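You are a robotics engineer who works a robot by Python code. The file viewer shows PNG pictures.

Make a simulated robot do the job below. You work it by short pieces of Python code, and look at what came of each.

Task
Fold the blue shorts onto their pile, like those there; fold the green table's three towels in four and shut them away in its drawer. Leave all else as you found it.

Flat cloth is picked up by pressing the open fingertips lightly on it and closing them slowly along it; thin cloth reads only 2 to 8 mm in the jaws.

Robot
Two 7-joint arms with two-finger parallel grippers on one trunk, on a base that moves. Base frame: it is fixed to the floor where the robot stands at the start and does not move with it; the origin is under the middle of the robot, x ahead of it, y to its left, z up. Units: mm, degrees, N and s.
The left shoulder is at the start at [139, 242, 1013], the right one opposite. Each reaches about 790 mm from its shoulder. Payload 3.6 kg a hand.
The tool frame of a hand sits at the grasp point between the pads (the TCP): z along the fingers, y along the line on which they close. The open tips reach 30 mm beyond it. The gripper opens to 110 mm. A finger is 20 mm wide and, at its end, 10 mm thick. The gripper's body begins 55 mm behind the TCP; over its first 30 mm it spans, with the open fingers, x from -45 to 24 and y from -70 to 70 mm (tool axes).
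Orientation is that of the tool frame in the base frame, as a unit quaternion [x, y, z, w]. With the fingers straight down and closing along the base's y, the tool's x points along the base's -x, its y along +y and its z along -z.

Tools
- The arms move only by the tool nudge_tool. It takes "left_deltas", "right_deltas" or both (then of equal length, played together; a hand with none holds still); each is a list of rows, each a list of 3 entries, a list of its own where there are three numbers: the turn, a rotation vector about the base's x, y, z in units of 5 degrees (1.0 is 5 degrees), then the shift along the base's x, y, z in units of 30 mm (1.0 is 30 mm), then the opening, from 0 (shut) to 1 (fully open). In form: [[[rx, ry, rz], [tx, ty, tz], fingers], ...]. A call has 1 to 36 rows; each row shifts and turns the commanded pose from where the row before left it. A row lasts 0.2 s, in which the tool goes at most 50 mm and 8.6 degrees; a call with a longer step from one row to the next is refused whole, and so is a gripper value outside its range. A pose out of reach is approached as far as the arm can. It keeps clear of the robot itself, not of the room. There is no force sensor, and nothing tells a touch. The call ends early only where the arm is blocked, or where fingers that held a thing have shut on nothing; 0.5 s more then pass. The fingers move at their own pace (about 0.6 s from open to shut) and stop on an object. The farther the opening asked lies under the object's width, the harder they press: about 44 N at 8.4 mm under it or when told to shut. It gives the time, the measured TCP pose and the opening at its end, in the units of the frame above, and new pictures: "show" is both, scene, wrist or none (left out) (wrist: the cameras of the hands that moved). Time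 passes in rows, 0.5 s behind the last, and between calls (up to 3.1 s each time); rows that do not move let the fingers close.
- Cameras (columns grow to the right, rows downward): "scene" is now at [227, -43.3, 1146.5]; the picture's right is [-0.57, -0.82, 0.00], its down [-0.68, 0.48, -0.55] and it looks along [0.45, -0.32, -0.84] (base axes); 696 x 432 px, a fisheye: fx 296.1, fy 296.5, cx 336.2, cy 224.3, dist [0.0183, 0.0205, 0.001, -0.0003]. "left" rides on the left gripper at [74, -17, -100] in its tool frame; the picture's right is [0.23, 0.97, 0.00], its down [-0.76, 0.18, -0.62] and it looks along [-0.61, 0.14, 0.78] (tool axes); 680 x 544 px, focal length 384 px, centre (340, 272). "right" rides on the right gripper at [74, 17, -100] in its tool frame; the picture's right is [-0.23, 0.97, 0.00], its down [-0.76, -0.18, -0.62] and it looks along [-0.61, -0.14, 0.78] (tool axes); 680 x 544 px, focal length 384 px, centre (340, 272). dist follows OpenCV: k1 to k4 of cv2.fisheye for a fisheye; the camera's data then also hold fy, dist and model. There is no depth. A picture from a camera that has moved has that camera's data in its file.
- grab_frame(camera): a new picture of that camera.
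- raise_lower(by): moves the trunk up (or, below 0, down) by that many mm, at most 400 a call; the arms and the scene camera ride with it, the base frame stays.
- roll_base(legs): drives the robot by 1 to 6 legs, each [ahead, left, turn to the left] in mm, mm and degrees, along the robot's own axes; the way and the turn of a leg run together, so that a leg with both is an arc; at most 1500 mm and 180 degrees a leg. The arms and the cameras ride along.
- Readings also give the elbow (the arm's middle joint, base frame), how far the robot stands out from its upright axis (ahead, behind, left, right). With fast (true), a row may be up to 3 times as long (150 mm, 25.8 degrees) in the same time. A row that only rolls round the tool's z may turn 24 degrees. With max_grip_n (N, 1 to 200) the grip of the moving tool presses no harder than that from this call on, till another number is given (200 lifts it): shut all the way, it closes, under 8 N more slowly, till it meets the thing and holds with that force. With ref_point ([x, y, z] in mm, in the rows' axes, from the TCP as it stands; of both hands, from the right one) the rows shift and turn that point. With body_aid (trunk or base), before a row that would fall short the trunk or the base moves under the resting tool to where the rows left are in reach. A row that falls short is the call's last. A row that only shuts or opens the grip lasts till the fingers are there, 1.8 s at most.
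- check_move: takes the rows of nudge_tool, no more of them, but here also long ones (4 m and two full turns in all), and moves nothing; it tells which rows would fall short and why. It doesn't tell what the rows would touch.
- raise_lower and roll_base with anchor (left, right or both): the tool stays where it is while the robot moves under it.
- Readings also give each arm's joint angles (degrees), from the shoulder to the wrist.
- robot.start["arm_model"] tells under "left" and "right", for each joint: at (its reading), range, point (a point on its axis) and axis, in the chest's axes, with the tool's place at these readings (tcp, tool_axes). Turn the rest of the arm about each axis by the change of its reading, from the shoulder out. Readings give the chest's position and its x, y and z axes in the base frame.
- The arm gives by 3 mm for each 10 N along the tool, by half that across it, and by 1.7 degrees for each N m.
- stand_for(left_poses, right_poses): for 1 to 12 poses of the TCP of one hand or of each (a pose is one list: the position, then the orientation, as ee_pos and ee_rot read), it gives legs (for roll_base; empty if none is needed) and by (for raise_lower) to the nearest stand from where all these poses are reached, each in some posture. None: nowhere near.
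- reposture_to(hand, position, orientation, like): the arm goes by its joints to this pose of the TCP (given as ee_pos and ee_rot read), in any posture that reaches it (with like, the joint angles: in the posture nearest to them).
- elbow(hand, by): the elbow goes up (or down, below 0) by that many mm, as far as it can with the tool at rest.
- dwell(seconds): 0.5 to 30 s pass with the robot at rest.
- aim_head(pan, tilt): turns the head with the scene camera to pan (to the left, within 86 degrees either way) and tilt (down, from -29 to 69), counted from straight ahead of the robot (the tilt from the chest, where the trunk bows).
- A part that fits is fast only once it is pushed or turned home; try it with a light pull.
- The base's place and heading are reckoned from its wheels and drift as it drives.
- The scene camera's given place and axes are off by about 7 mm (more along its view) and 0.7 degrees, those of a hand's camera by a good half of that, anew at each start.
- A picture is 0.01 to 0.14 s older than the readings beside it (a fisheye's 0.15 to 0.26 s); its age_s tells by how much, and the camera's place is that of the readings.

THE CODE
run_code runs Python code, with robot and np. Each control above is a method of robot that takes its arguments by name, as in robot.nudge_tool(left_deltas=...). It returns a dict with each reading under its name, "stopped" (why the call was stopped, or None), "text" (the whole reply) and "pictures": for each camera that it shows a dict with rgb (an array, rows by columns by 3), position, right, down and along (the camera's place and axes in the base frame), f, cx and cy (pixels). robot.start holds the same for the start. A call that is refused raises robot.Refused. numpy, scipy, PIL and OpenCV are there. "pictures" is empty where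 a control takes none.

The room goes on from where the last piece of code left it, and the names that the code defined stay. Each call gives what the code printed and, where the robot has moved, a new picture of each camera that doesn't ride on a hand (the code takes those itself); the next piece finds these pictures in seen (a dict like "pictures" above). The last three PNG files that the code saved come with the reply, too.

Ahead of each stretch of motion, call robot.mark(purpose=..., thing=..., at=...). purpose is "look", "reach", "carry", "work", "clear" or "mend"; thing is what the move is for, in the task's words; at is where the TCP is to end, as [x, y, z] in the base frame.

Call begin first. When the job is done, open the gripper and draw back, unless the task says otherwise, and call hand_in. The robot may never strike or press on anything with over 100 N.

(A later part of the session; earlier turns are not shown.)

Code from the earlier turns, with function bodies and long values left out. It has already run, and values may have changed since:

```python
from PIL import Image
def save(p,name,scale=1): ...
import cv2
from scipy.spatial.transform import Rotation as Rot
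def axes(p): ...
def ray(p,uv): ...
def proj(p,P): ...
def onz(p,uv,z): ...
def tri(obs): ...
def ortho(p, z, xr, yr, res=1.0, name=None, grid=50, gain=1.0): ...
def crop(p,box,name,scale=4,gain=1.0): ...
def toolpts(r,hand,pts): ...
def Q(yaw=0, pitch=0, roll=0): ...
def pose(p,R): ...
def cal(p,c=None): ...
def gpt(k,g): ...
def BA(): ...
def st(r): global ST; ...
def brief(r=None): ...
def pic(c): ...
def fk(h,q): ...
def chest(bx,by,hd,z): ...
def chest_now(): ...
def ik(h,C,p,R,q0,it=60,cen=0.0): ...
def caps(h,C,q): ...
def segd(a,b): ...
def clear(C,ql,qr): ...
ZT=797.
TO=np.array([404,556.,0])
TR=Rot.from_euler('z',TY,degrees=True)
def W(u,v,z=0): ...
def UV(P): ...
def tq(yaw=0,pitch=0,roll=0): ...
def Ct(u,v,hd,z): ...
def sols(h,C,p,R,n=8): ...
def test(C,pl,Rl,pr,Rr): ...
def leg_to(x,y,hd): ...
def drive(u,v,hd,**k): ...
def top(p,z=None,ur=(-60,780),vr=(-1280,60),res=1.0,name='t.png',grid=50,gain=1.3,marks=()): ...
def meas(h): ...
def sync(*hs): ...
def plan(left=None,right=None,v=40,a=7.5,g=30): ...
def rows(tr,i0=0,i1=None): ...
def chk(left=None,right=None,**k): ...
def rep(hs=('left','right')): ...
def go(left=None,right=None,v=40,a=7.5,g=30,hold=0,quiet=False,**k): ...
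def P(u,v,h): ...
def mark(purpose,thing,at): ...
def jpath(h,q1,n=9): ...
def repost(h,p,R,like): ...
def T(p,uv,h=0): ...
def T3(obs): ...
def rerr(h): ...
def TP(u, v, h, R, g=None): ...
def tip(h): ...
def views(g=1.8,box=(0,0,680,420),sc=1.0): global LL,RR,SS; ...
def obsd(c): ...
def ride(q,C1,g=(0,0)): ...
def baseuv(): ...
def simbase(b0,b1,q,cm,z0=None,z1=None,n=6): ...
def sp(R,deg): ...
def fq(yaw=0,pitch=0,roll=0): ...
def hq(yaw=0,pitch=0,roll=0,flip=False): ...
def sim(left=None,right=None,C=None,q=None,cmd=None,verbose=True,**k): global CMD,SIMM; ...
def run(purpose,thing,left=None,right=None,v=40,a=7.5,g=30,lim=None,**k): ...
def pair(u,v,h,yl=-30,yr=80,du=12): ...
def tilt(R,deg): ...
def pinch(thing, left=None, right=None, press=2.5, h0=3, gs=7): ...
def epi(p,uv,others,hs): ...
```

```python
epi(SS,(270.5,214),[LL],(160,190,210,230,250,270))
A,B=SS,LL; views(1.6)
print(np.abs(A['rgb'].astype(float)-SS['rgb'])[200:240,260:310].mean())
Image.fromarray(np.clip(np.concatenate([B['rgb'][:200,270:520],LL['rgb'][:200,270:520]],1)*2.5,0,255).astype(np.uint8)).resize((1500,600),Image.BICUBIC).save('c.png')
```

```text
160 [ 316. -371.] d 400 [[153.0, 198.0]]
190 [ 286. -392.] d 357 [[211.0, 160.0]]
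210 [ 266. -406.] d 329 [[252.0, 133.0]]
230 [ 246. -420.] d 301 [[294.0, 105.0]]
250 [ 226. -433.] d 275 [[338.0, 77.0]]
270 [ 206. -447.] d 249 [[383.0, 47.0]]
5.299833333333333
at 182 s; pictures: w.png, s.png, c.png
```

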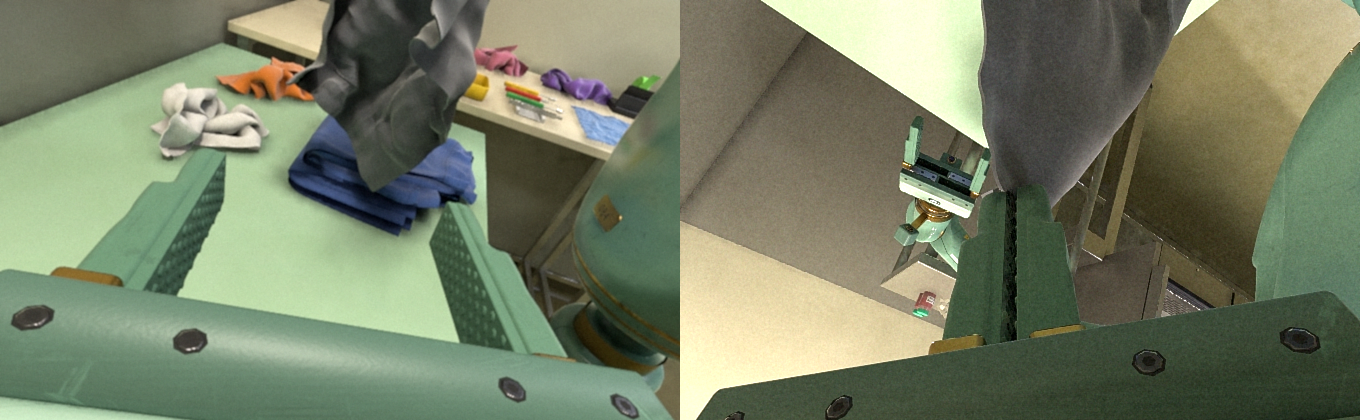

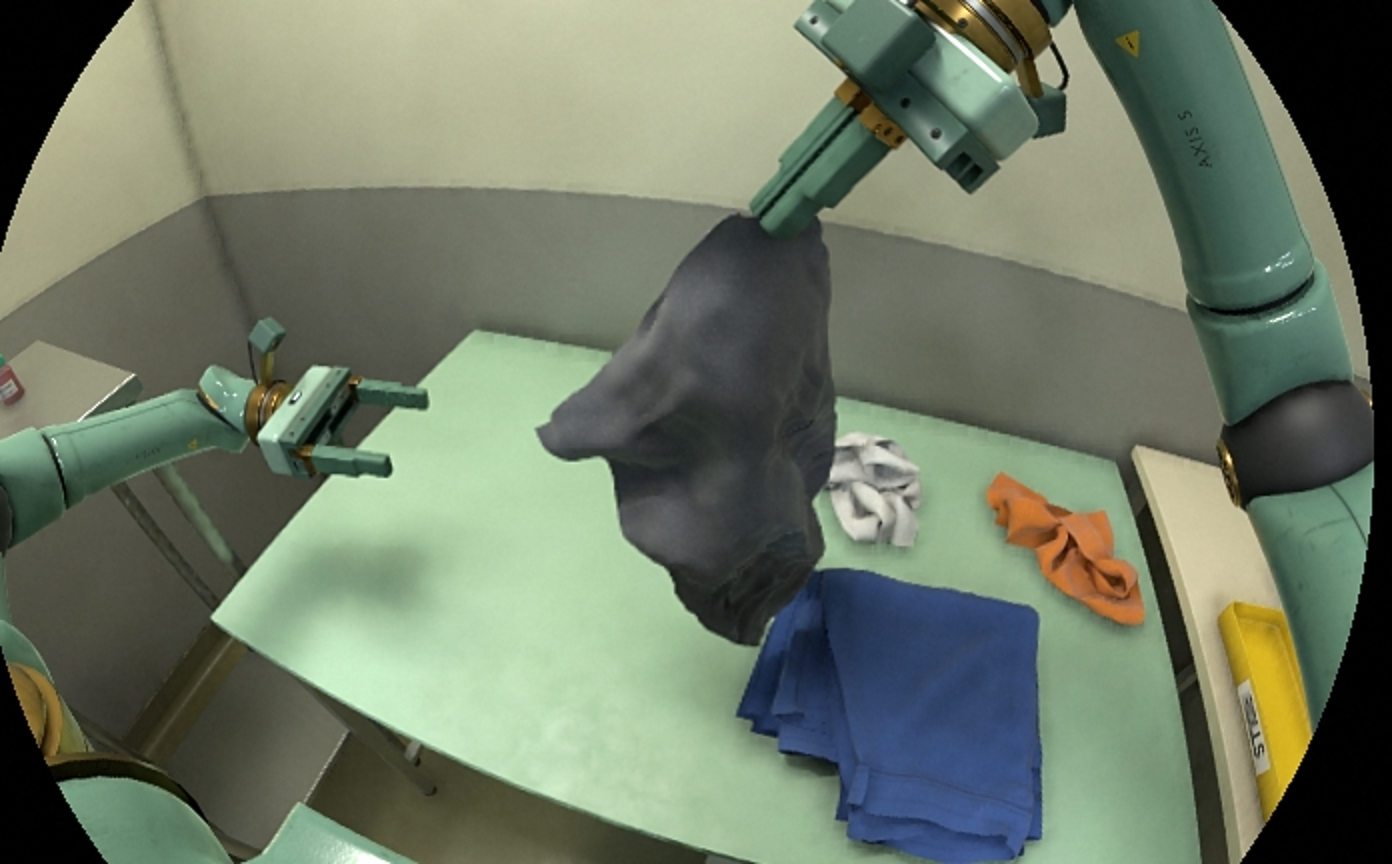

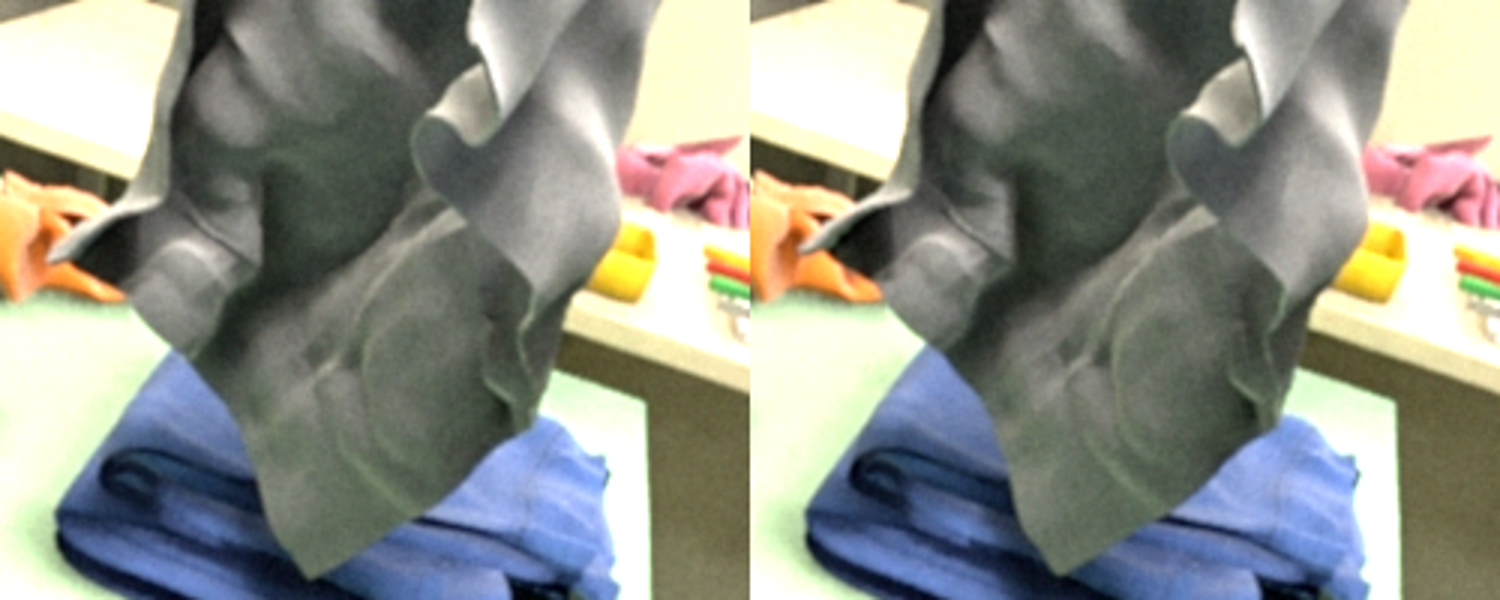

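```python
print(T3([(SS,(268.5,215)),(LL,(412,20))]))
def TC(u,v,h,R,g=None): return (P(u,v,h)-R.apply([0,0,29.5]),R,g)
Rl=hq(-82,82,0,1)
run('reach','grey towel',[TC(188,-415,285,Rl,70)],None,v=30); views(1.8)
```

```text
(array([ 192.2, -453.7,  284.2]), [2.8, 2.8])
sim 4 err {'left': 0.0} {'stand': (79, 0)}
   left [79, 77, -85, 99, -29, 73, -120] elb [-117. -135. 1176.]
4 rows: every row is in reach
4 rows, chest [276.8, -140.3, 1207.9]
left uvh [ 183.2 -385.8  290. ] err [-0.8  0.2  0.9] 0.2 gap 70.1 q [86, 77, -93, 100, -27, 72, -121]
at 184 s; pictures: scene, w.png, s.png
```

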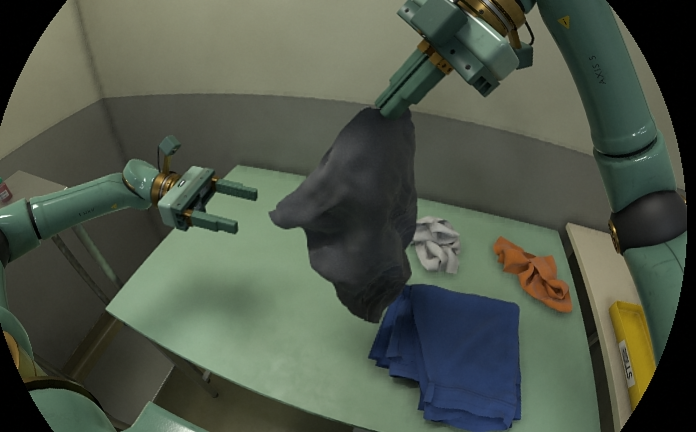

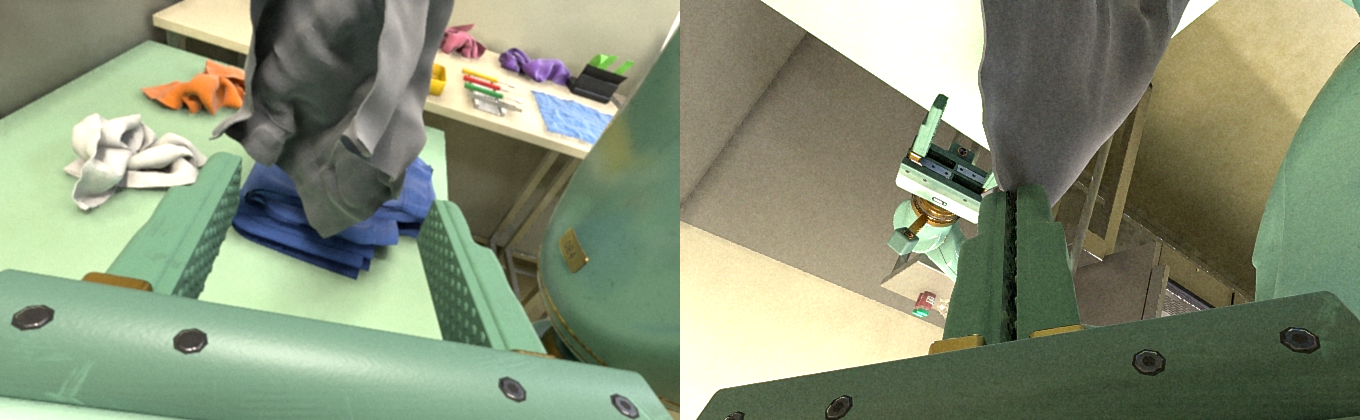

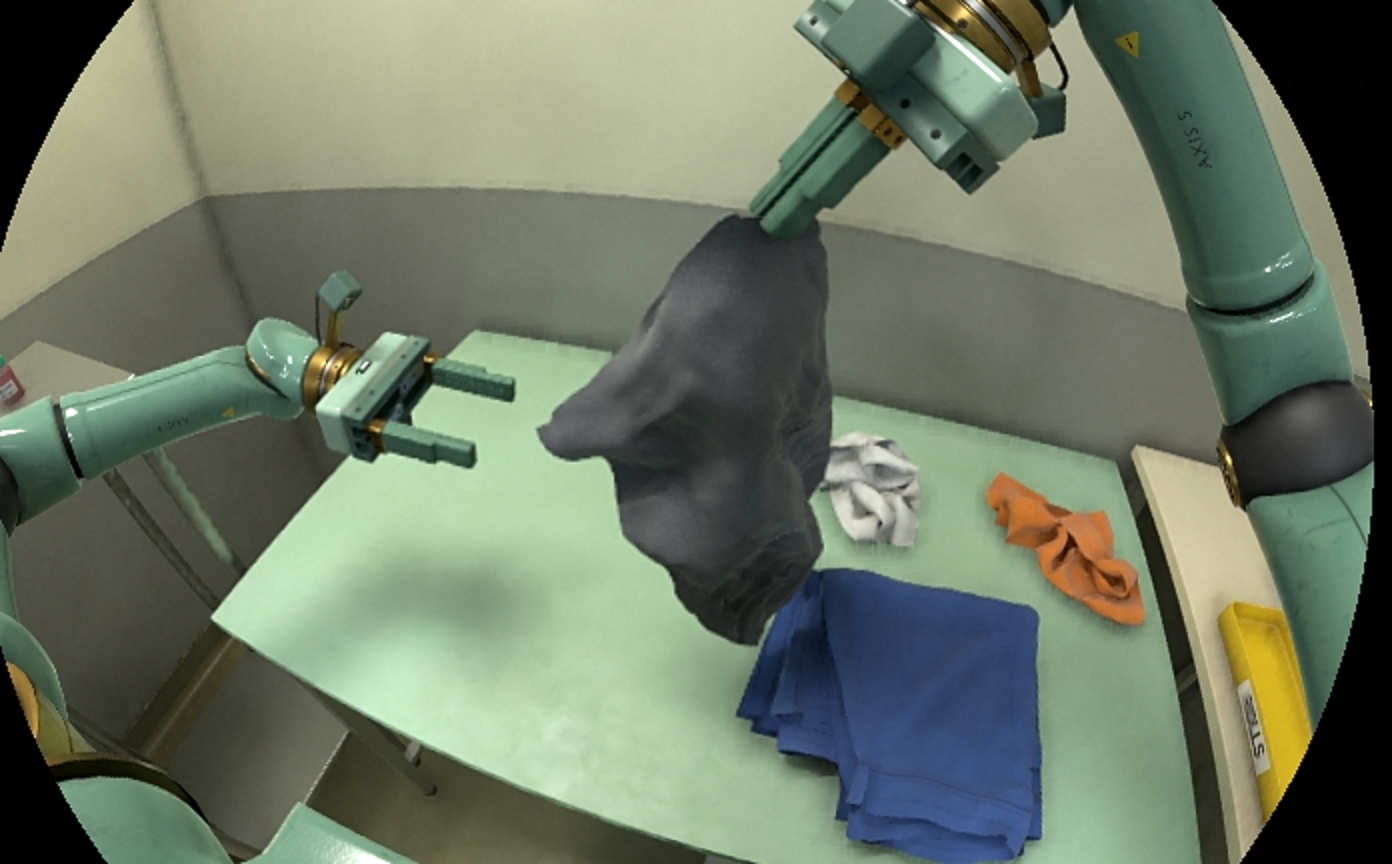

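```python
X,e=T3([(SS,(268.5,215)),(LL,(349,125))]); print(X,e)
run('reach','grey towel',[TC(X[0]-4,X[1]-26,X[2],Rl,56),(None,None,0)],None,v=16,g=16,hold=1); views(1.8)
```

```text
[ 187.3 -458.9  291.5] [4.7, 4.7]
sim 8 err {'left': 0.0} {}
   left [80, 73, -86, 110, -26, 57, -111] elb [-100. -140. 1173.]
8 rows: every row is in reach
9 rows, chest [276.8, -140.4, 1207.9]
left uvh [ 179.3 -455.9  297.1] err [0.1 0.1 1.5] 0.1 gap 1.9 q [85, 74, -91, 110, -24, 56, -112]
at 187 s; pictures: scene, w.png, s.png
```

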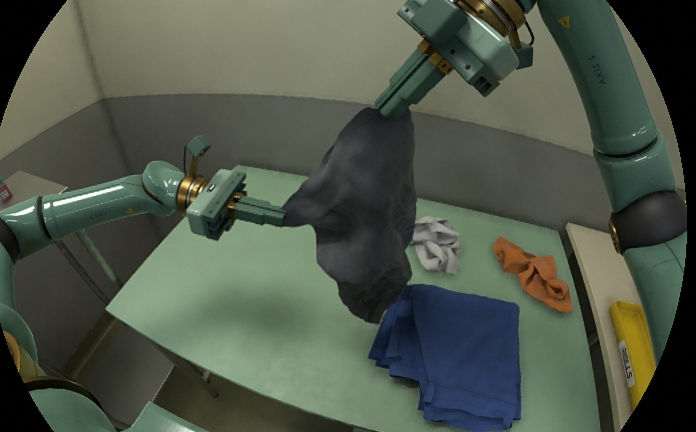

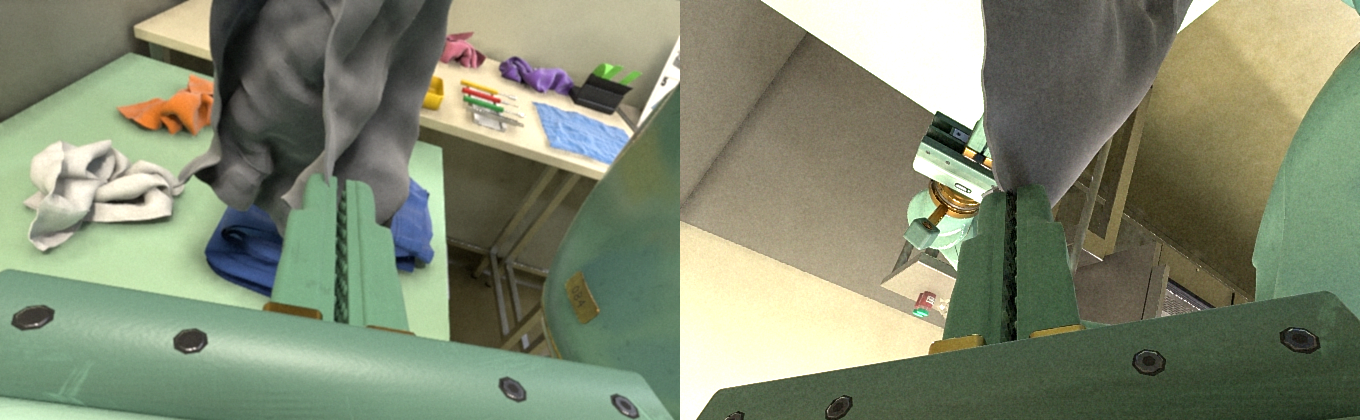

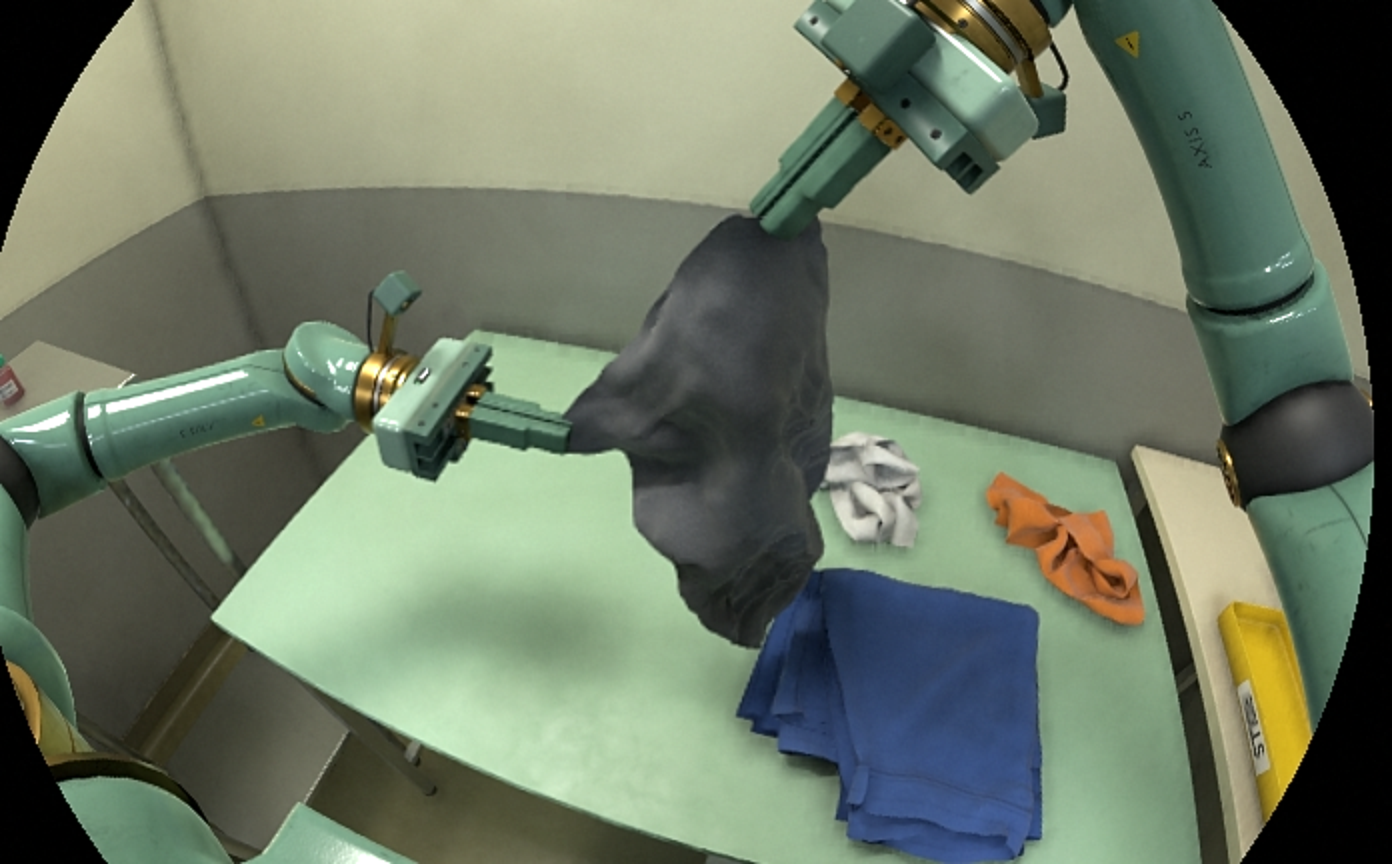

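```python
run('work','grey towel',[TC(180,-345,390,hq(-88,45,0,1))],[TC(180,-568,390,hq(90,48))],v=18,a=6); views(1.8)
```

```text
sim 10 err {'left': 0.0, 'right': 0.0} {}
   left [114, 72, -86, 91, -79, 112, -100] elb [ -93. -143. 1243.]
   right [87, 17, -53, 106, 117, -92, 27] elb [ 151. -968. 1170.]
10 rows: every row is in reach
10 rows, chest [276.9, -140.6, 1207.9]
left uvh [ 179.3 -324.   411.8] err [0.  0.2 0.9] 0.2 gap 1.9 q [119, 72, -92, 91, -76, 111, -100]
right uvh [ 178.6 -588.6  409.3] err [-1.4  1.3 -0.4] 0.2 gap 2.2 q [81, 12, -45, 106, 116, -103, 32]
at 190 s; pictures: scene, w.png, s.png
```

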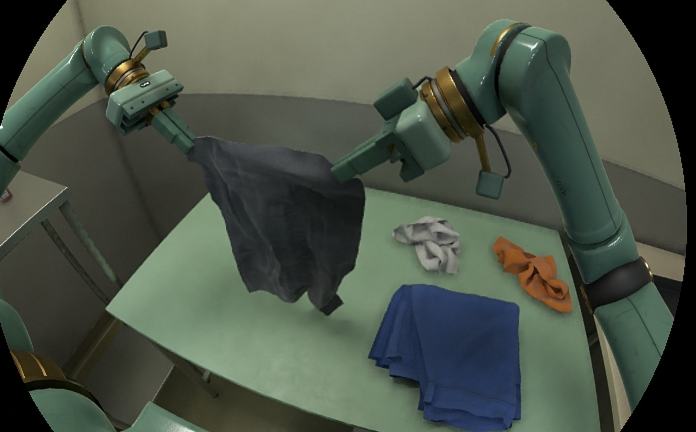

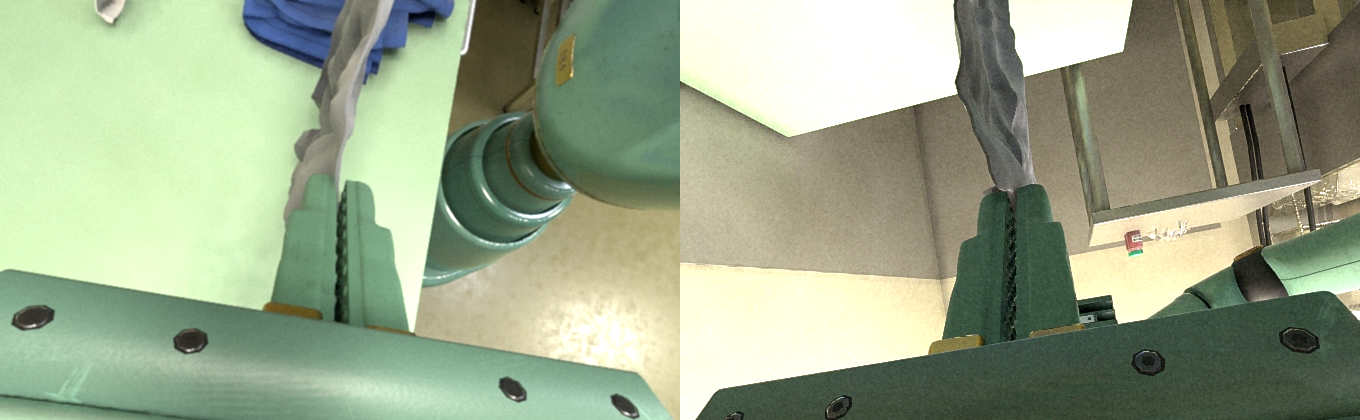

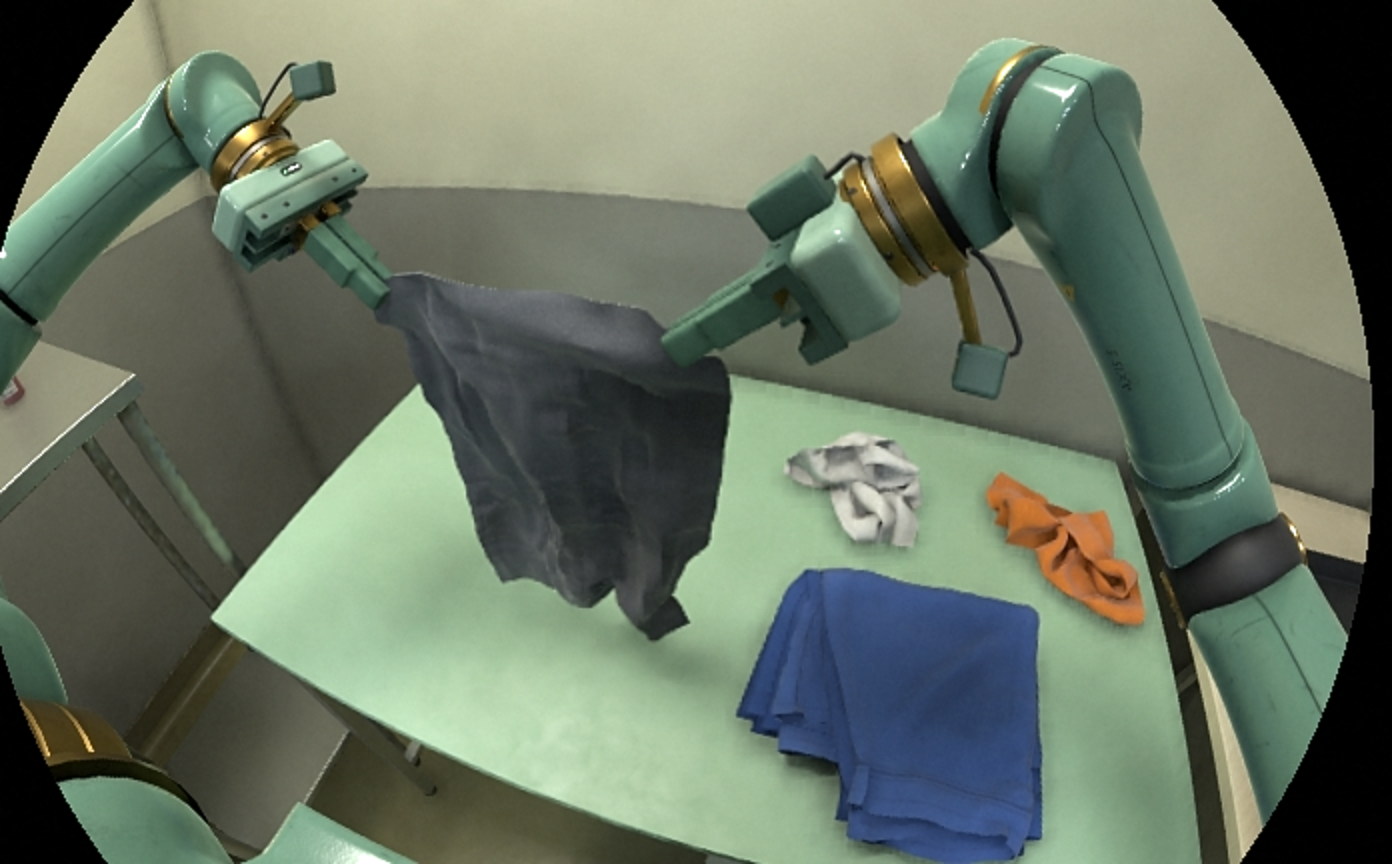

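```python
def front(p,u,vr=(-700,-220),hr=(0,480),res=0.6,name='t.png',gain=2.2,grid=50):
    p=cal(p); hs=np.arange(hr[1],hr[0],-res); vs=np.arange(vr[1],vr[0],-res); H,V=np.meshgrid(hs,vs,indexing='ij')
    X=TO+TR.apply(np.stack([np.full(H.size,u),V.ravel(),H.ravel()+ZT],1)); uv=np.nan_to_num(proj(p,X)-0.5,nan=-10).astype(np.float32)
    im=cv2.remap(np.asarray(p['rgb']).astype(np.uint8),uv[:,0].reshape(H.shape),uv[:,1].reshape(H.shape),cv2.INTER_CUBIC); im=np.clip(im*float(gain),0,255).astype(np.uint8); ov=im.copy()
    for x in range(hr[0],hr[1],grid): r=int((hr[1]-x)/res); cv2.line(ov,(0,r),(im.shape[1],r),(0,0,255),1); cv2.putText(im,str(x),(2,r-2),0,0.4,(255,0,0),1)
    for y in range(int(np.ceil(vr[0]/grid))*grid,vr[1],grid): c=int((vr[1]-y)/res); cv2.line(ov,(c,0),(c,im.shape[0]),(0,0,255),1); cv2.putText(im,str(y),(c+2,12),0,0.4,(255,0,0),1)
    Image.fromarray(cv2.addWeighted(ov,0.2,im,0.8,0)).save(name)
front(SS,180)
```

```text
at 190 s; pictures: t.png
```

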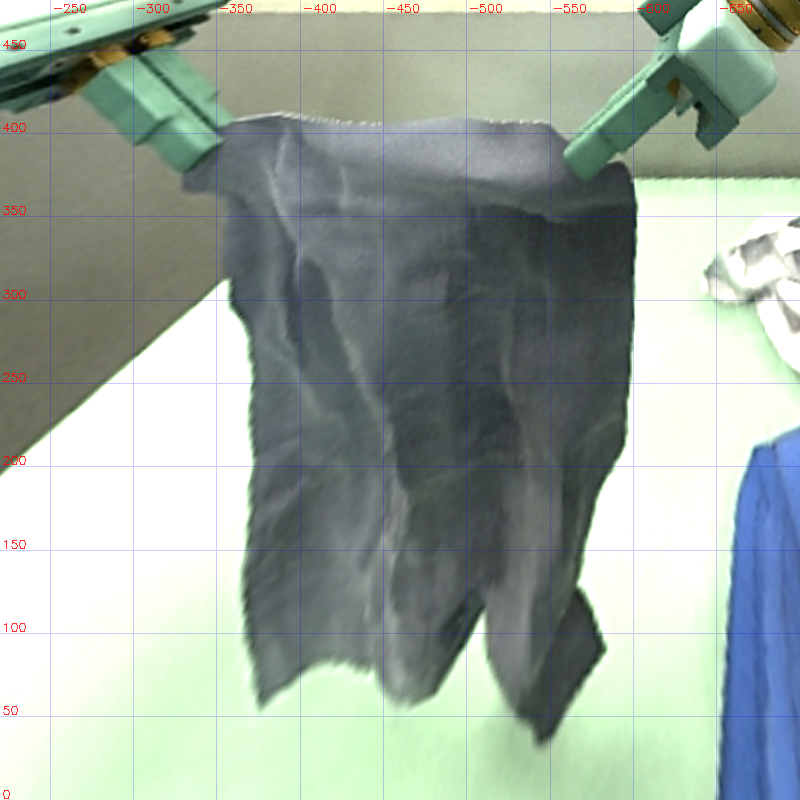

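```python
sync()
run('work','grey towel',[TC(110,-330,385,hq(-88,45,0,1))],[TC(110,-570,385,hq(90,48))],v=12,a=6); views(1.8); front(SS,110)
```

```text
sim 6 err {'left': 0.0, 'right': 0.0} {}
   left [117, 84, -87, 103, -78, 114, -100] elb [-159. -128. 1227.]
   right [84, 15, -51, 121, 113, -97, 43] elb [ 150. -960. 1153.]
6 rows: every row is in reach
6 rows, chest [276.7, -140.4, 1208.3]
left uvh [ 108.1 -312.2  404.8] err [-1.2 -3.  -1.1] 0.4 gap 1.9 q [120, 85, -90, 104, -77, 113, -99]
right uvh [ 110.2 -590.2  404.3] err [ 0.2  1.7 -0.4] 0.3 gap 2.2 q [81, 13, -48, 120, 113, -101, 44]
at 194 s; pictures: scene, w.png, s.png, t.png
```

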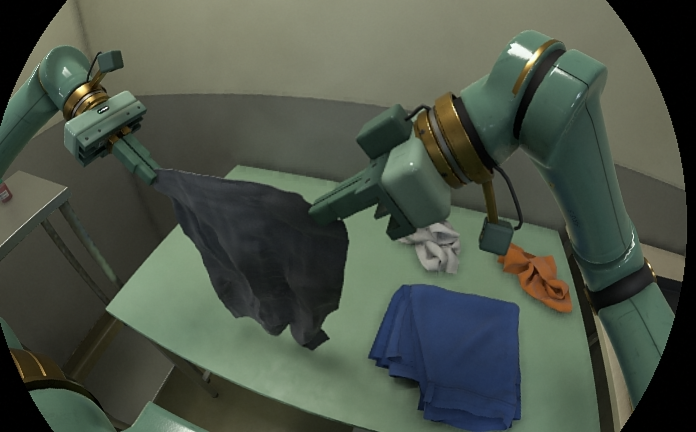

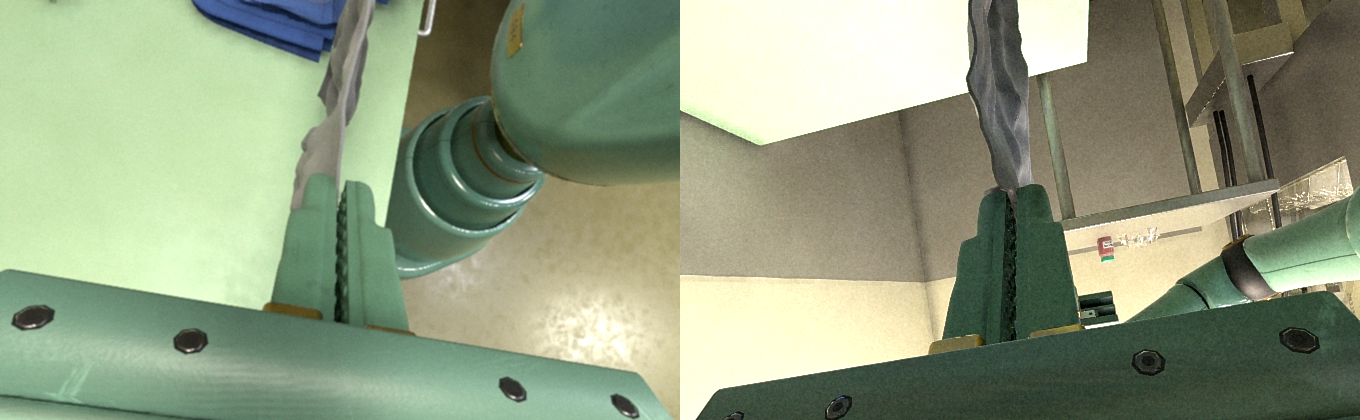

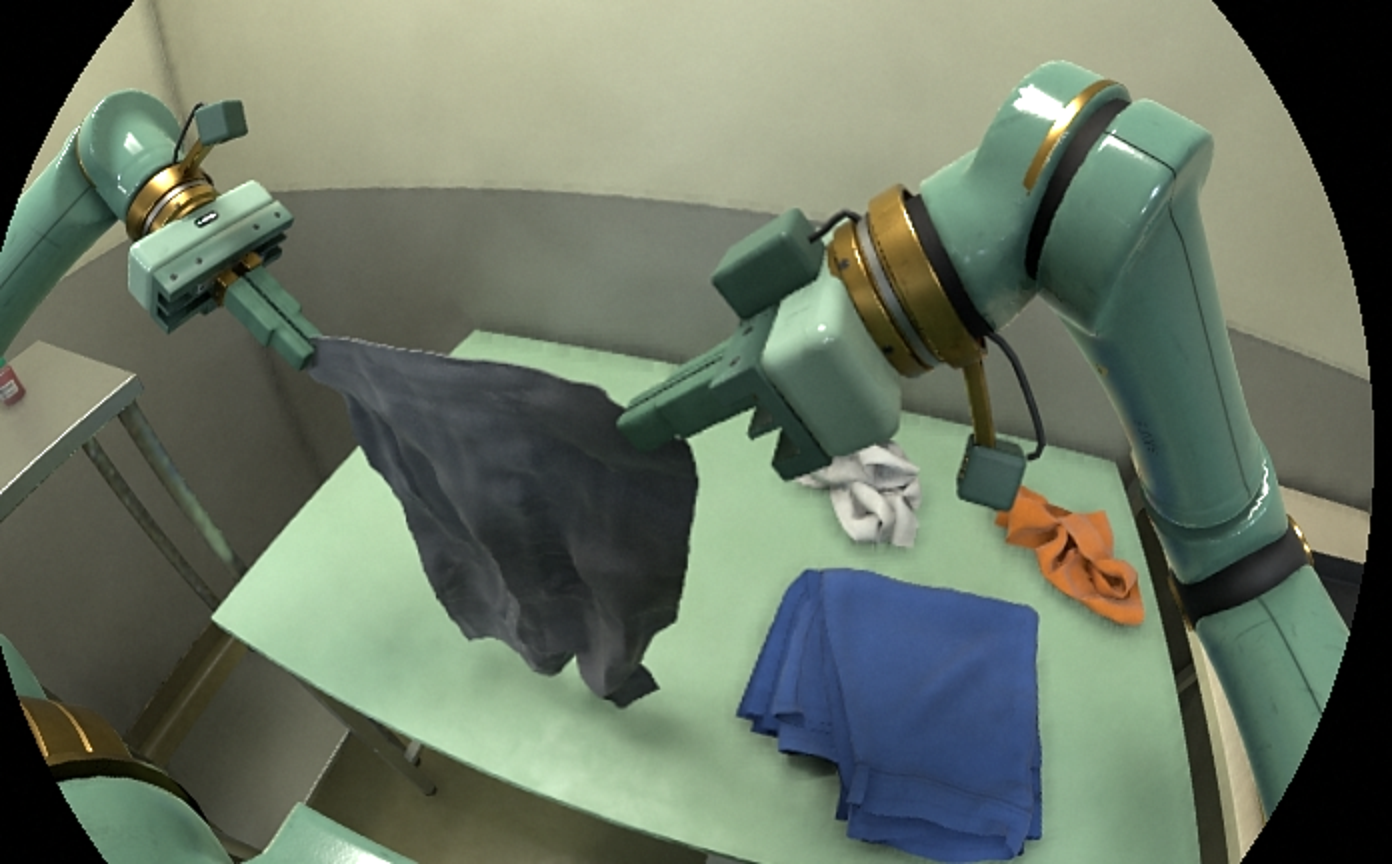

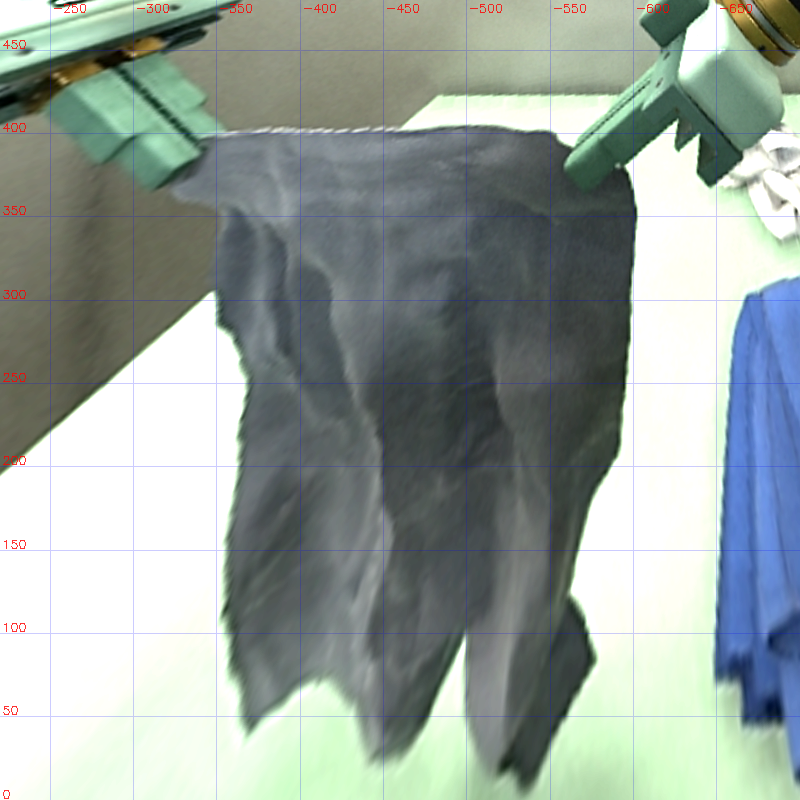

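```python
def two(path,vc,sp_,yl=-88,yr=90,pl=45,pr=45):
    wl=[];wr=[]
    for x in path:
        u,h,t=x[:3]; s_=x[3] if len(x)>3 else sp_
        wl.append(TC(u,vc+s_/2,h,tilt(hq(yl,pl,0,1),t))); wr.append(TC(u,vc-s_/2,h,tilt(hq(yr,pr),t)))
    return wl,wr
wl,wr=two([(85,383,0),(25,370,0),(42,330,0),(120,272,3),(210,200,8),(275,172,12)],-450,226)
run('work','grey towel',wl,wr,v=[10,22,20,28,28,24],a=6); views(1.8); top(SS,ZT+6,(-30,420),(-720,-180),0.6,gain=2);
```

```text
sim 19 err {'left': 0.0, 'right': 0.0} {'body': (35, 6)}
   left [87, 63, -91, 76, -67, 77, -120] elb [ -46. -163. 1176.]
   right [62, 15, -58, 93, 86, -76, -9] elb [ 107. -961. 1041.]
19 rows: every row is in reach
19 rows, chest [276.8, -140.4, 1207.8]
left uvh [ 269.7 -317.   192.1] err [-0.3 -0.9 -0.2] 0.4 gap 1.9 q [98, 62, -107, 77, -57, 74, -124]
right uvh [ 271.2 -583.7  192. ] err [ 0.5  0.2 -0.4] 0.1 gap 2.2 q [57, 12, -50, 93, 84, -83, -9]
at 200 s; pictures: scene, w.png, s.png, t.png
```

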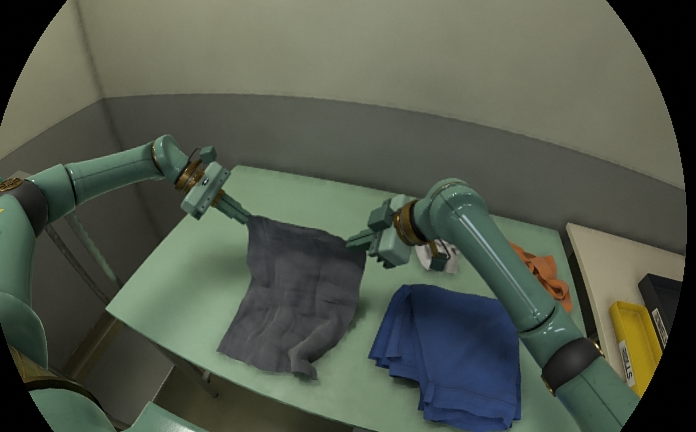

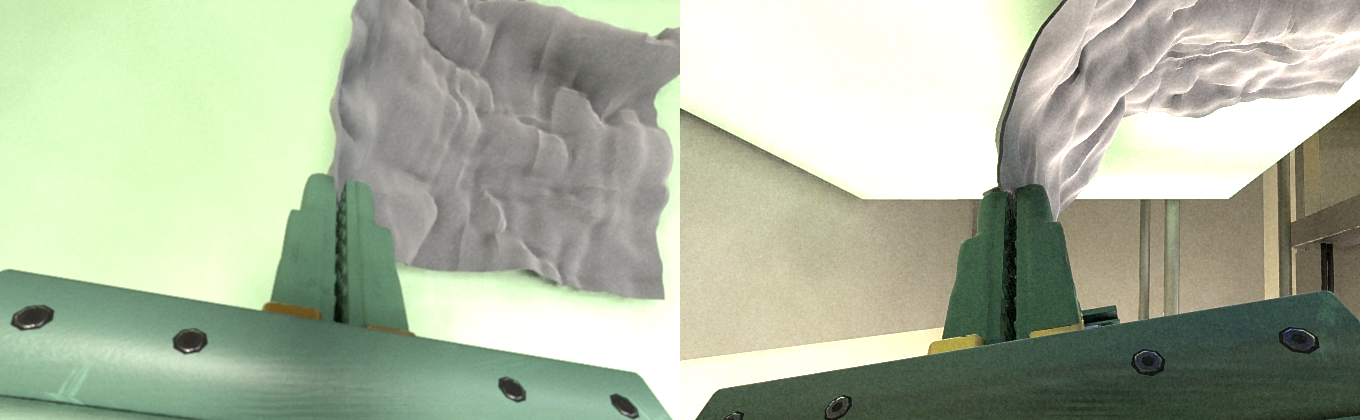

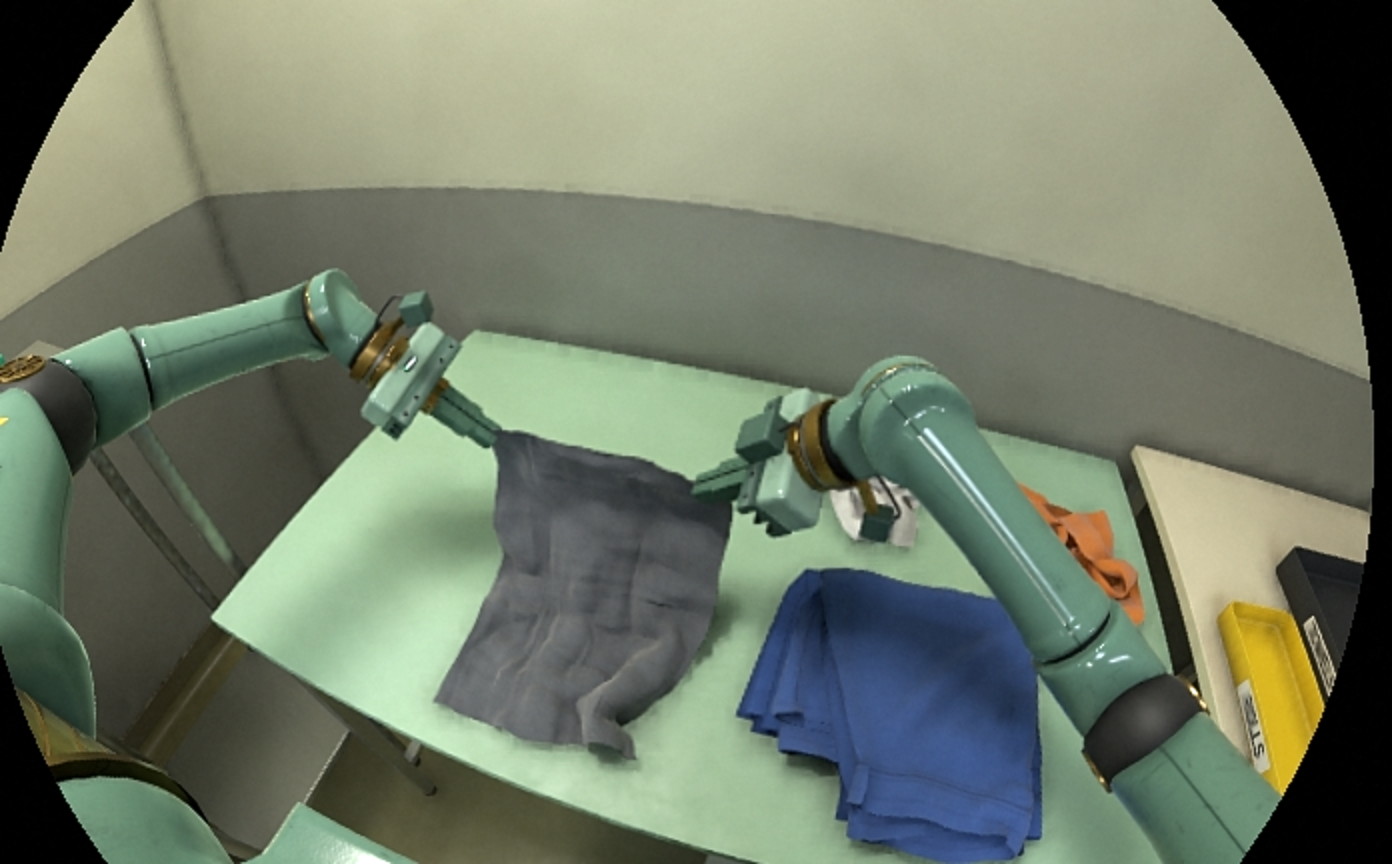

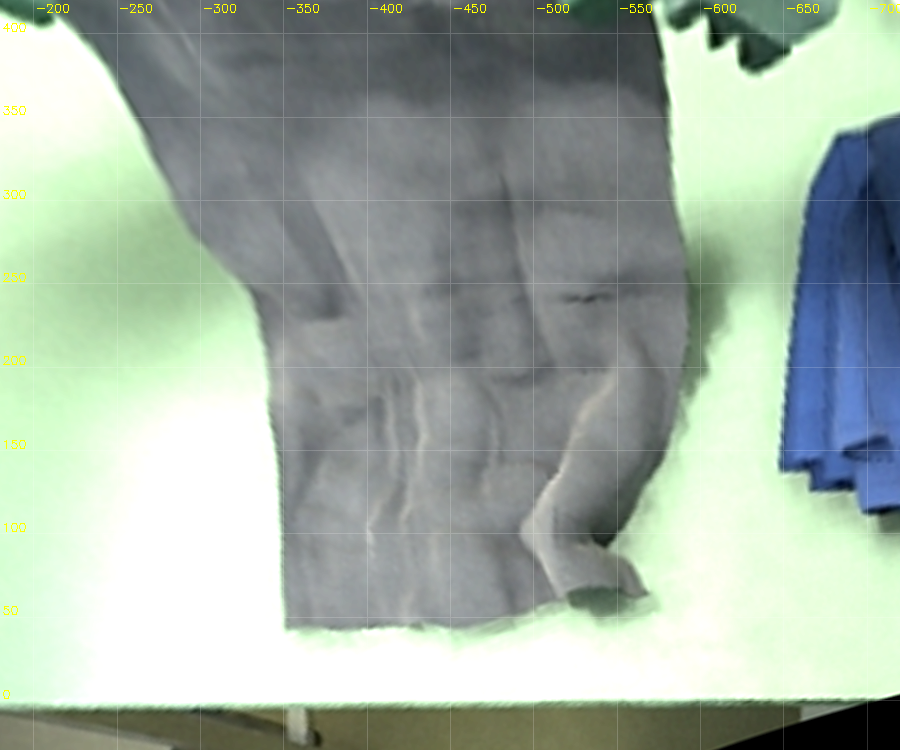

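```python
wl,wr=two([(345,178,32)],-415,224)
run('work','grey towel',wl,wr,v=16,a=6); views(1.8); top(SS,ZT+6,(-30,420),(-720,-180),0.6,gain=2);
```

```text
sim 5 err {'left': 0.0, 'right': 0.0} {}
   left [85, 58, -89, 62, -55, 70, -143] elb [ -23. -177. 1164.]
   right [59, 5, -52, 82, 66, -67, -27] elb [ 100. -907. 1026.]
5 rows: every row is in reach
5 rows, chest [276.7, -140.5, 1207.8]
left uvh [ 332.7 -282.3  195.6] err [-0.7 -0.1  0.3] 0.5 gap 1.9 q [89, 58, -97, 62, -49, 68, -145]
right uvh [ 334.2 -547.2  196.1] err [0.2 0.6 0.4] 0.5 gap 2.2 q [58, 5, -51, 82, 65, -68, -28]
at 202 s; pictures: scene, w.png, s.png, t.png
```

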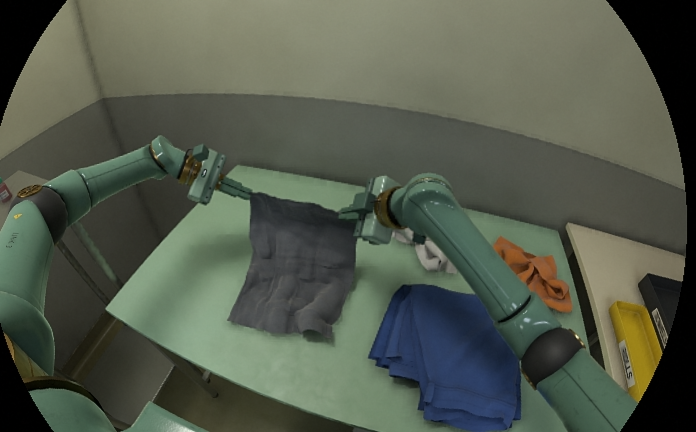

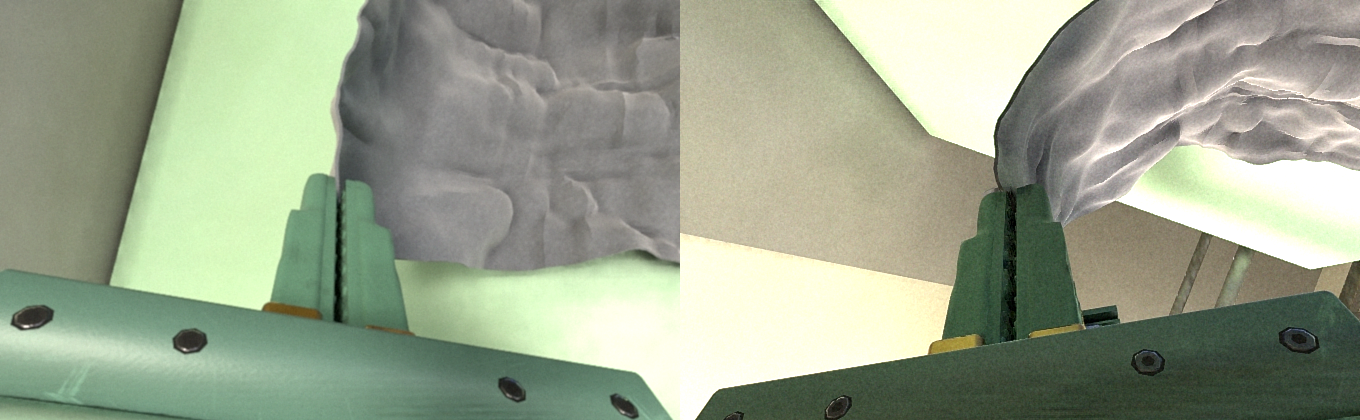

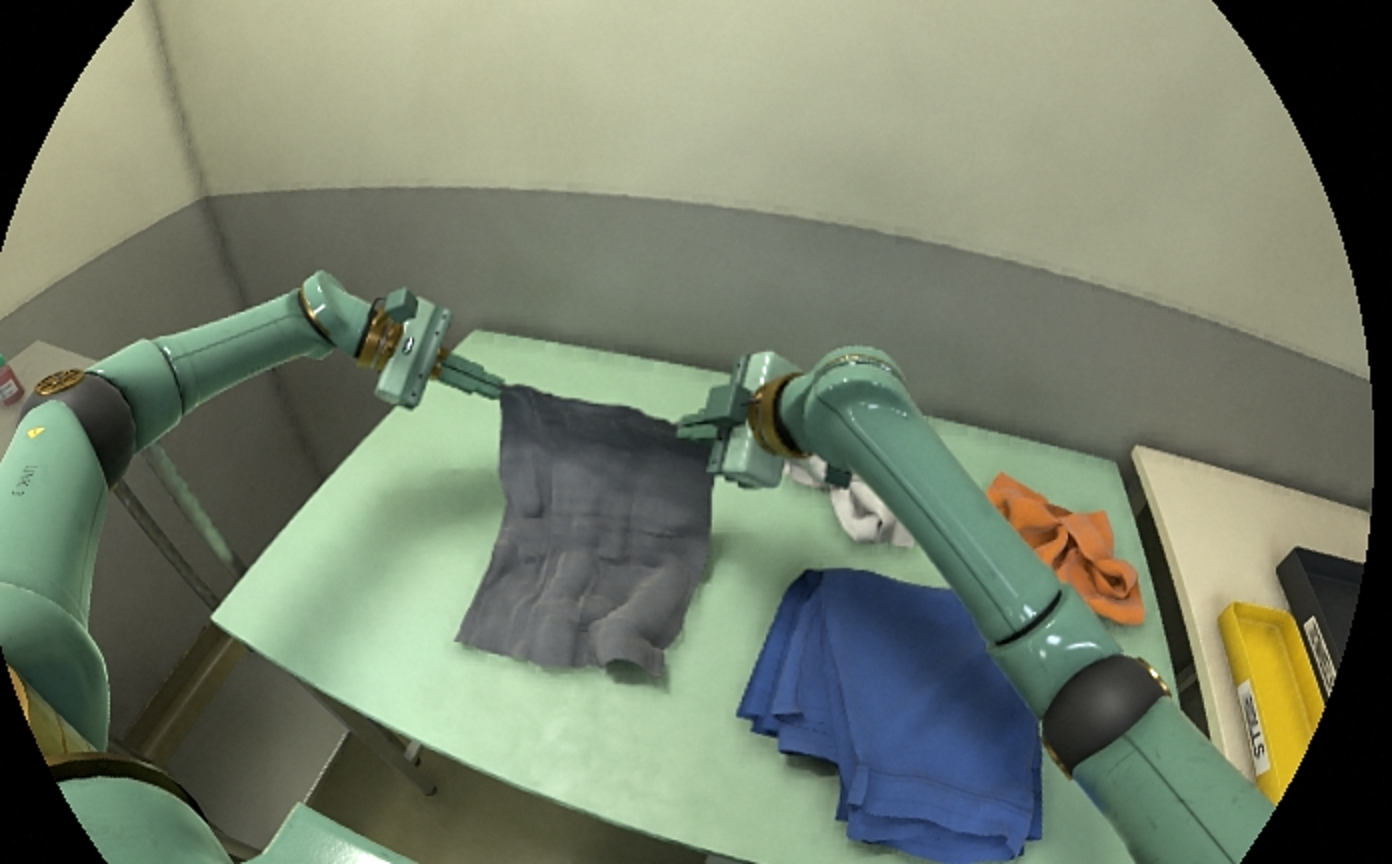

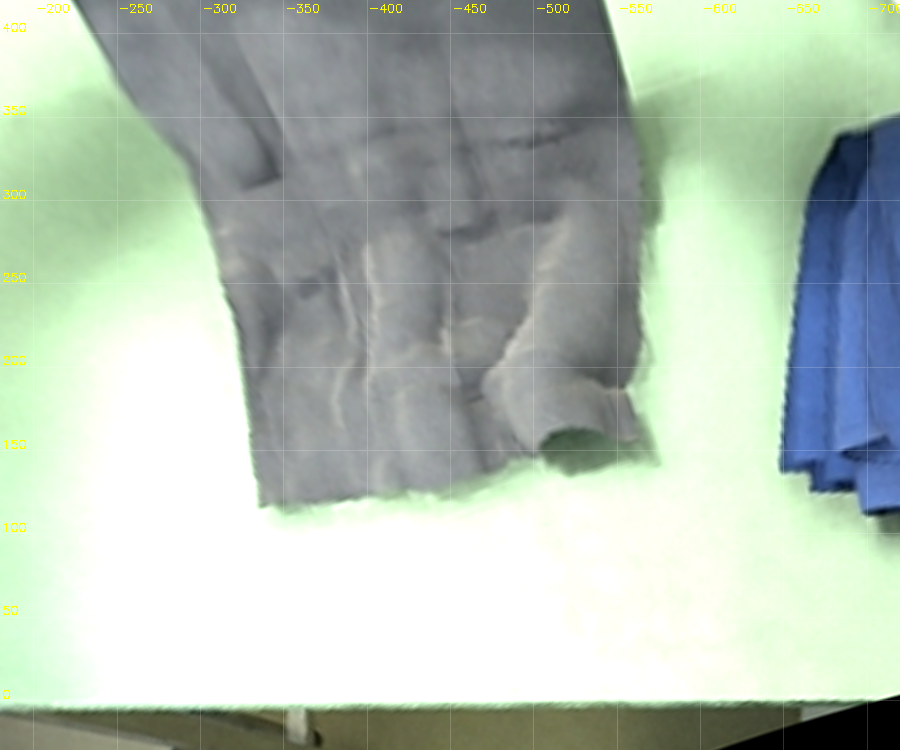

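```python
def zr(R,d): return Rot.from_euler('z',d,degrees=True)*R
RL=lambda t,d=0: zr(tilt(hq(-88,42,0,1),t),d); RRt=lambda t,d=0: zr(tilt(hq(90,35),t),d)
wl=[TC(270,-315,160,RL(32,3)),TC(185,-333,115,RL(35,6)),TC(133,-343,42,RL(38,8))]
wr=[TC(298,-536,155,RRt(32,3)),TC(225,-552,108,RRt(35,6)),TC(180,-561,45,RRt(38,8))]
run('work','grey towel',wl,wr,v=[22,22,18],a=6); views(1.6); top(SS,ZT+10,(-30,420),(-720,-180),0.6,gain=2);
```

```text
sim 14 err {'left': 0.3, 'right': 0.0} {'stand': (112, 14), 'table': (29, 14)}
   left [28, 85, -67, 111, -12, 16, -171] elb [-186. -128. 1161.]
   right [37, 17, -68, 109, 34, -66, -11] elb [   8. -977.  945.]
14 rows: every row is in reach
14 rows, chest [276.6, -140.5, 1208.1]
left uvh [ 115.6 -326.    58.7] err [-0.8 -0.6 -0.2] 0.4 gap 1.9 q [27, 86, -67, 111, -10, 16, -173]
right uvh [ 167.7 -580.3   64.4] err [ 0.1 -0.5  0.4] 0.4 gap 2.2 q [34, 16, -64, 109, 34, -67, -15]
at 206 s; pictures: scene, w.png, s.png, t.png
```

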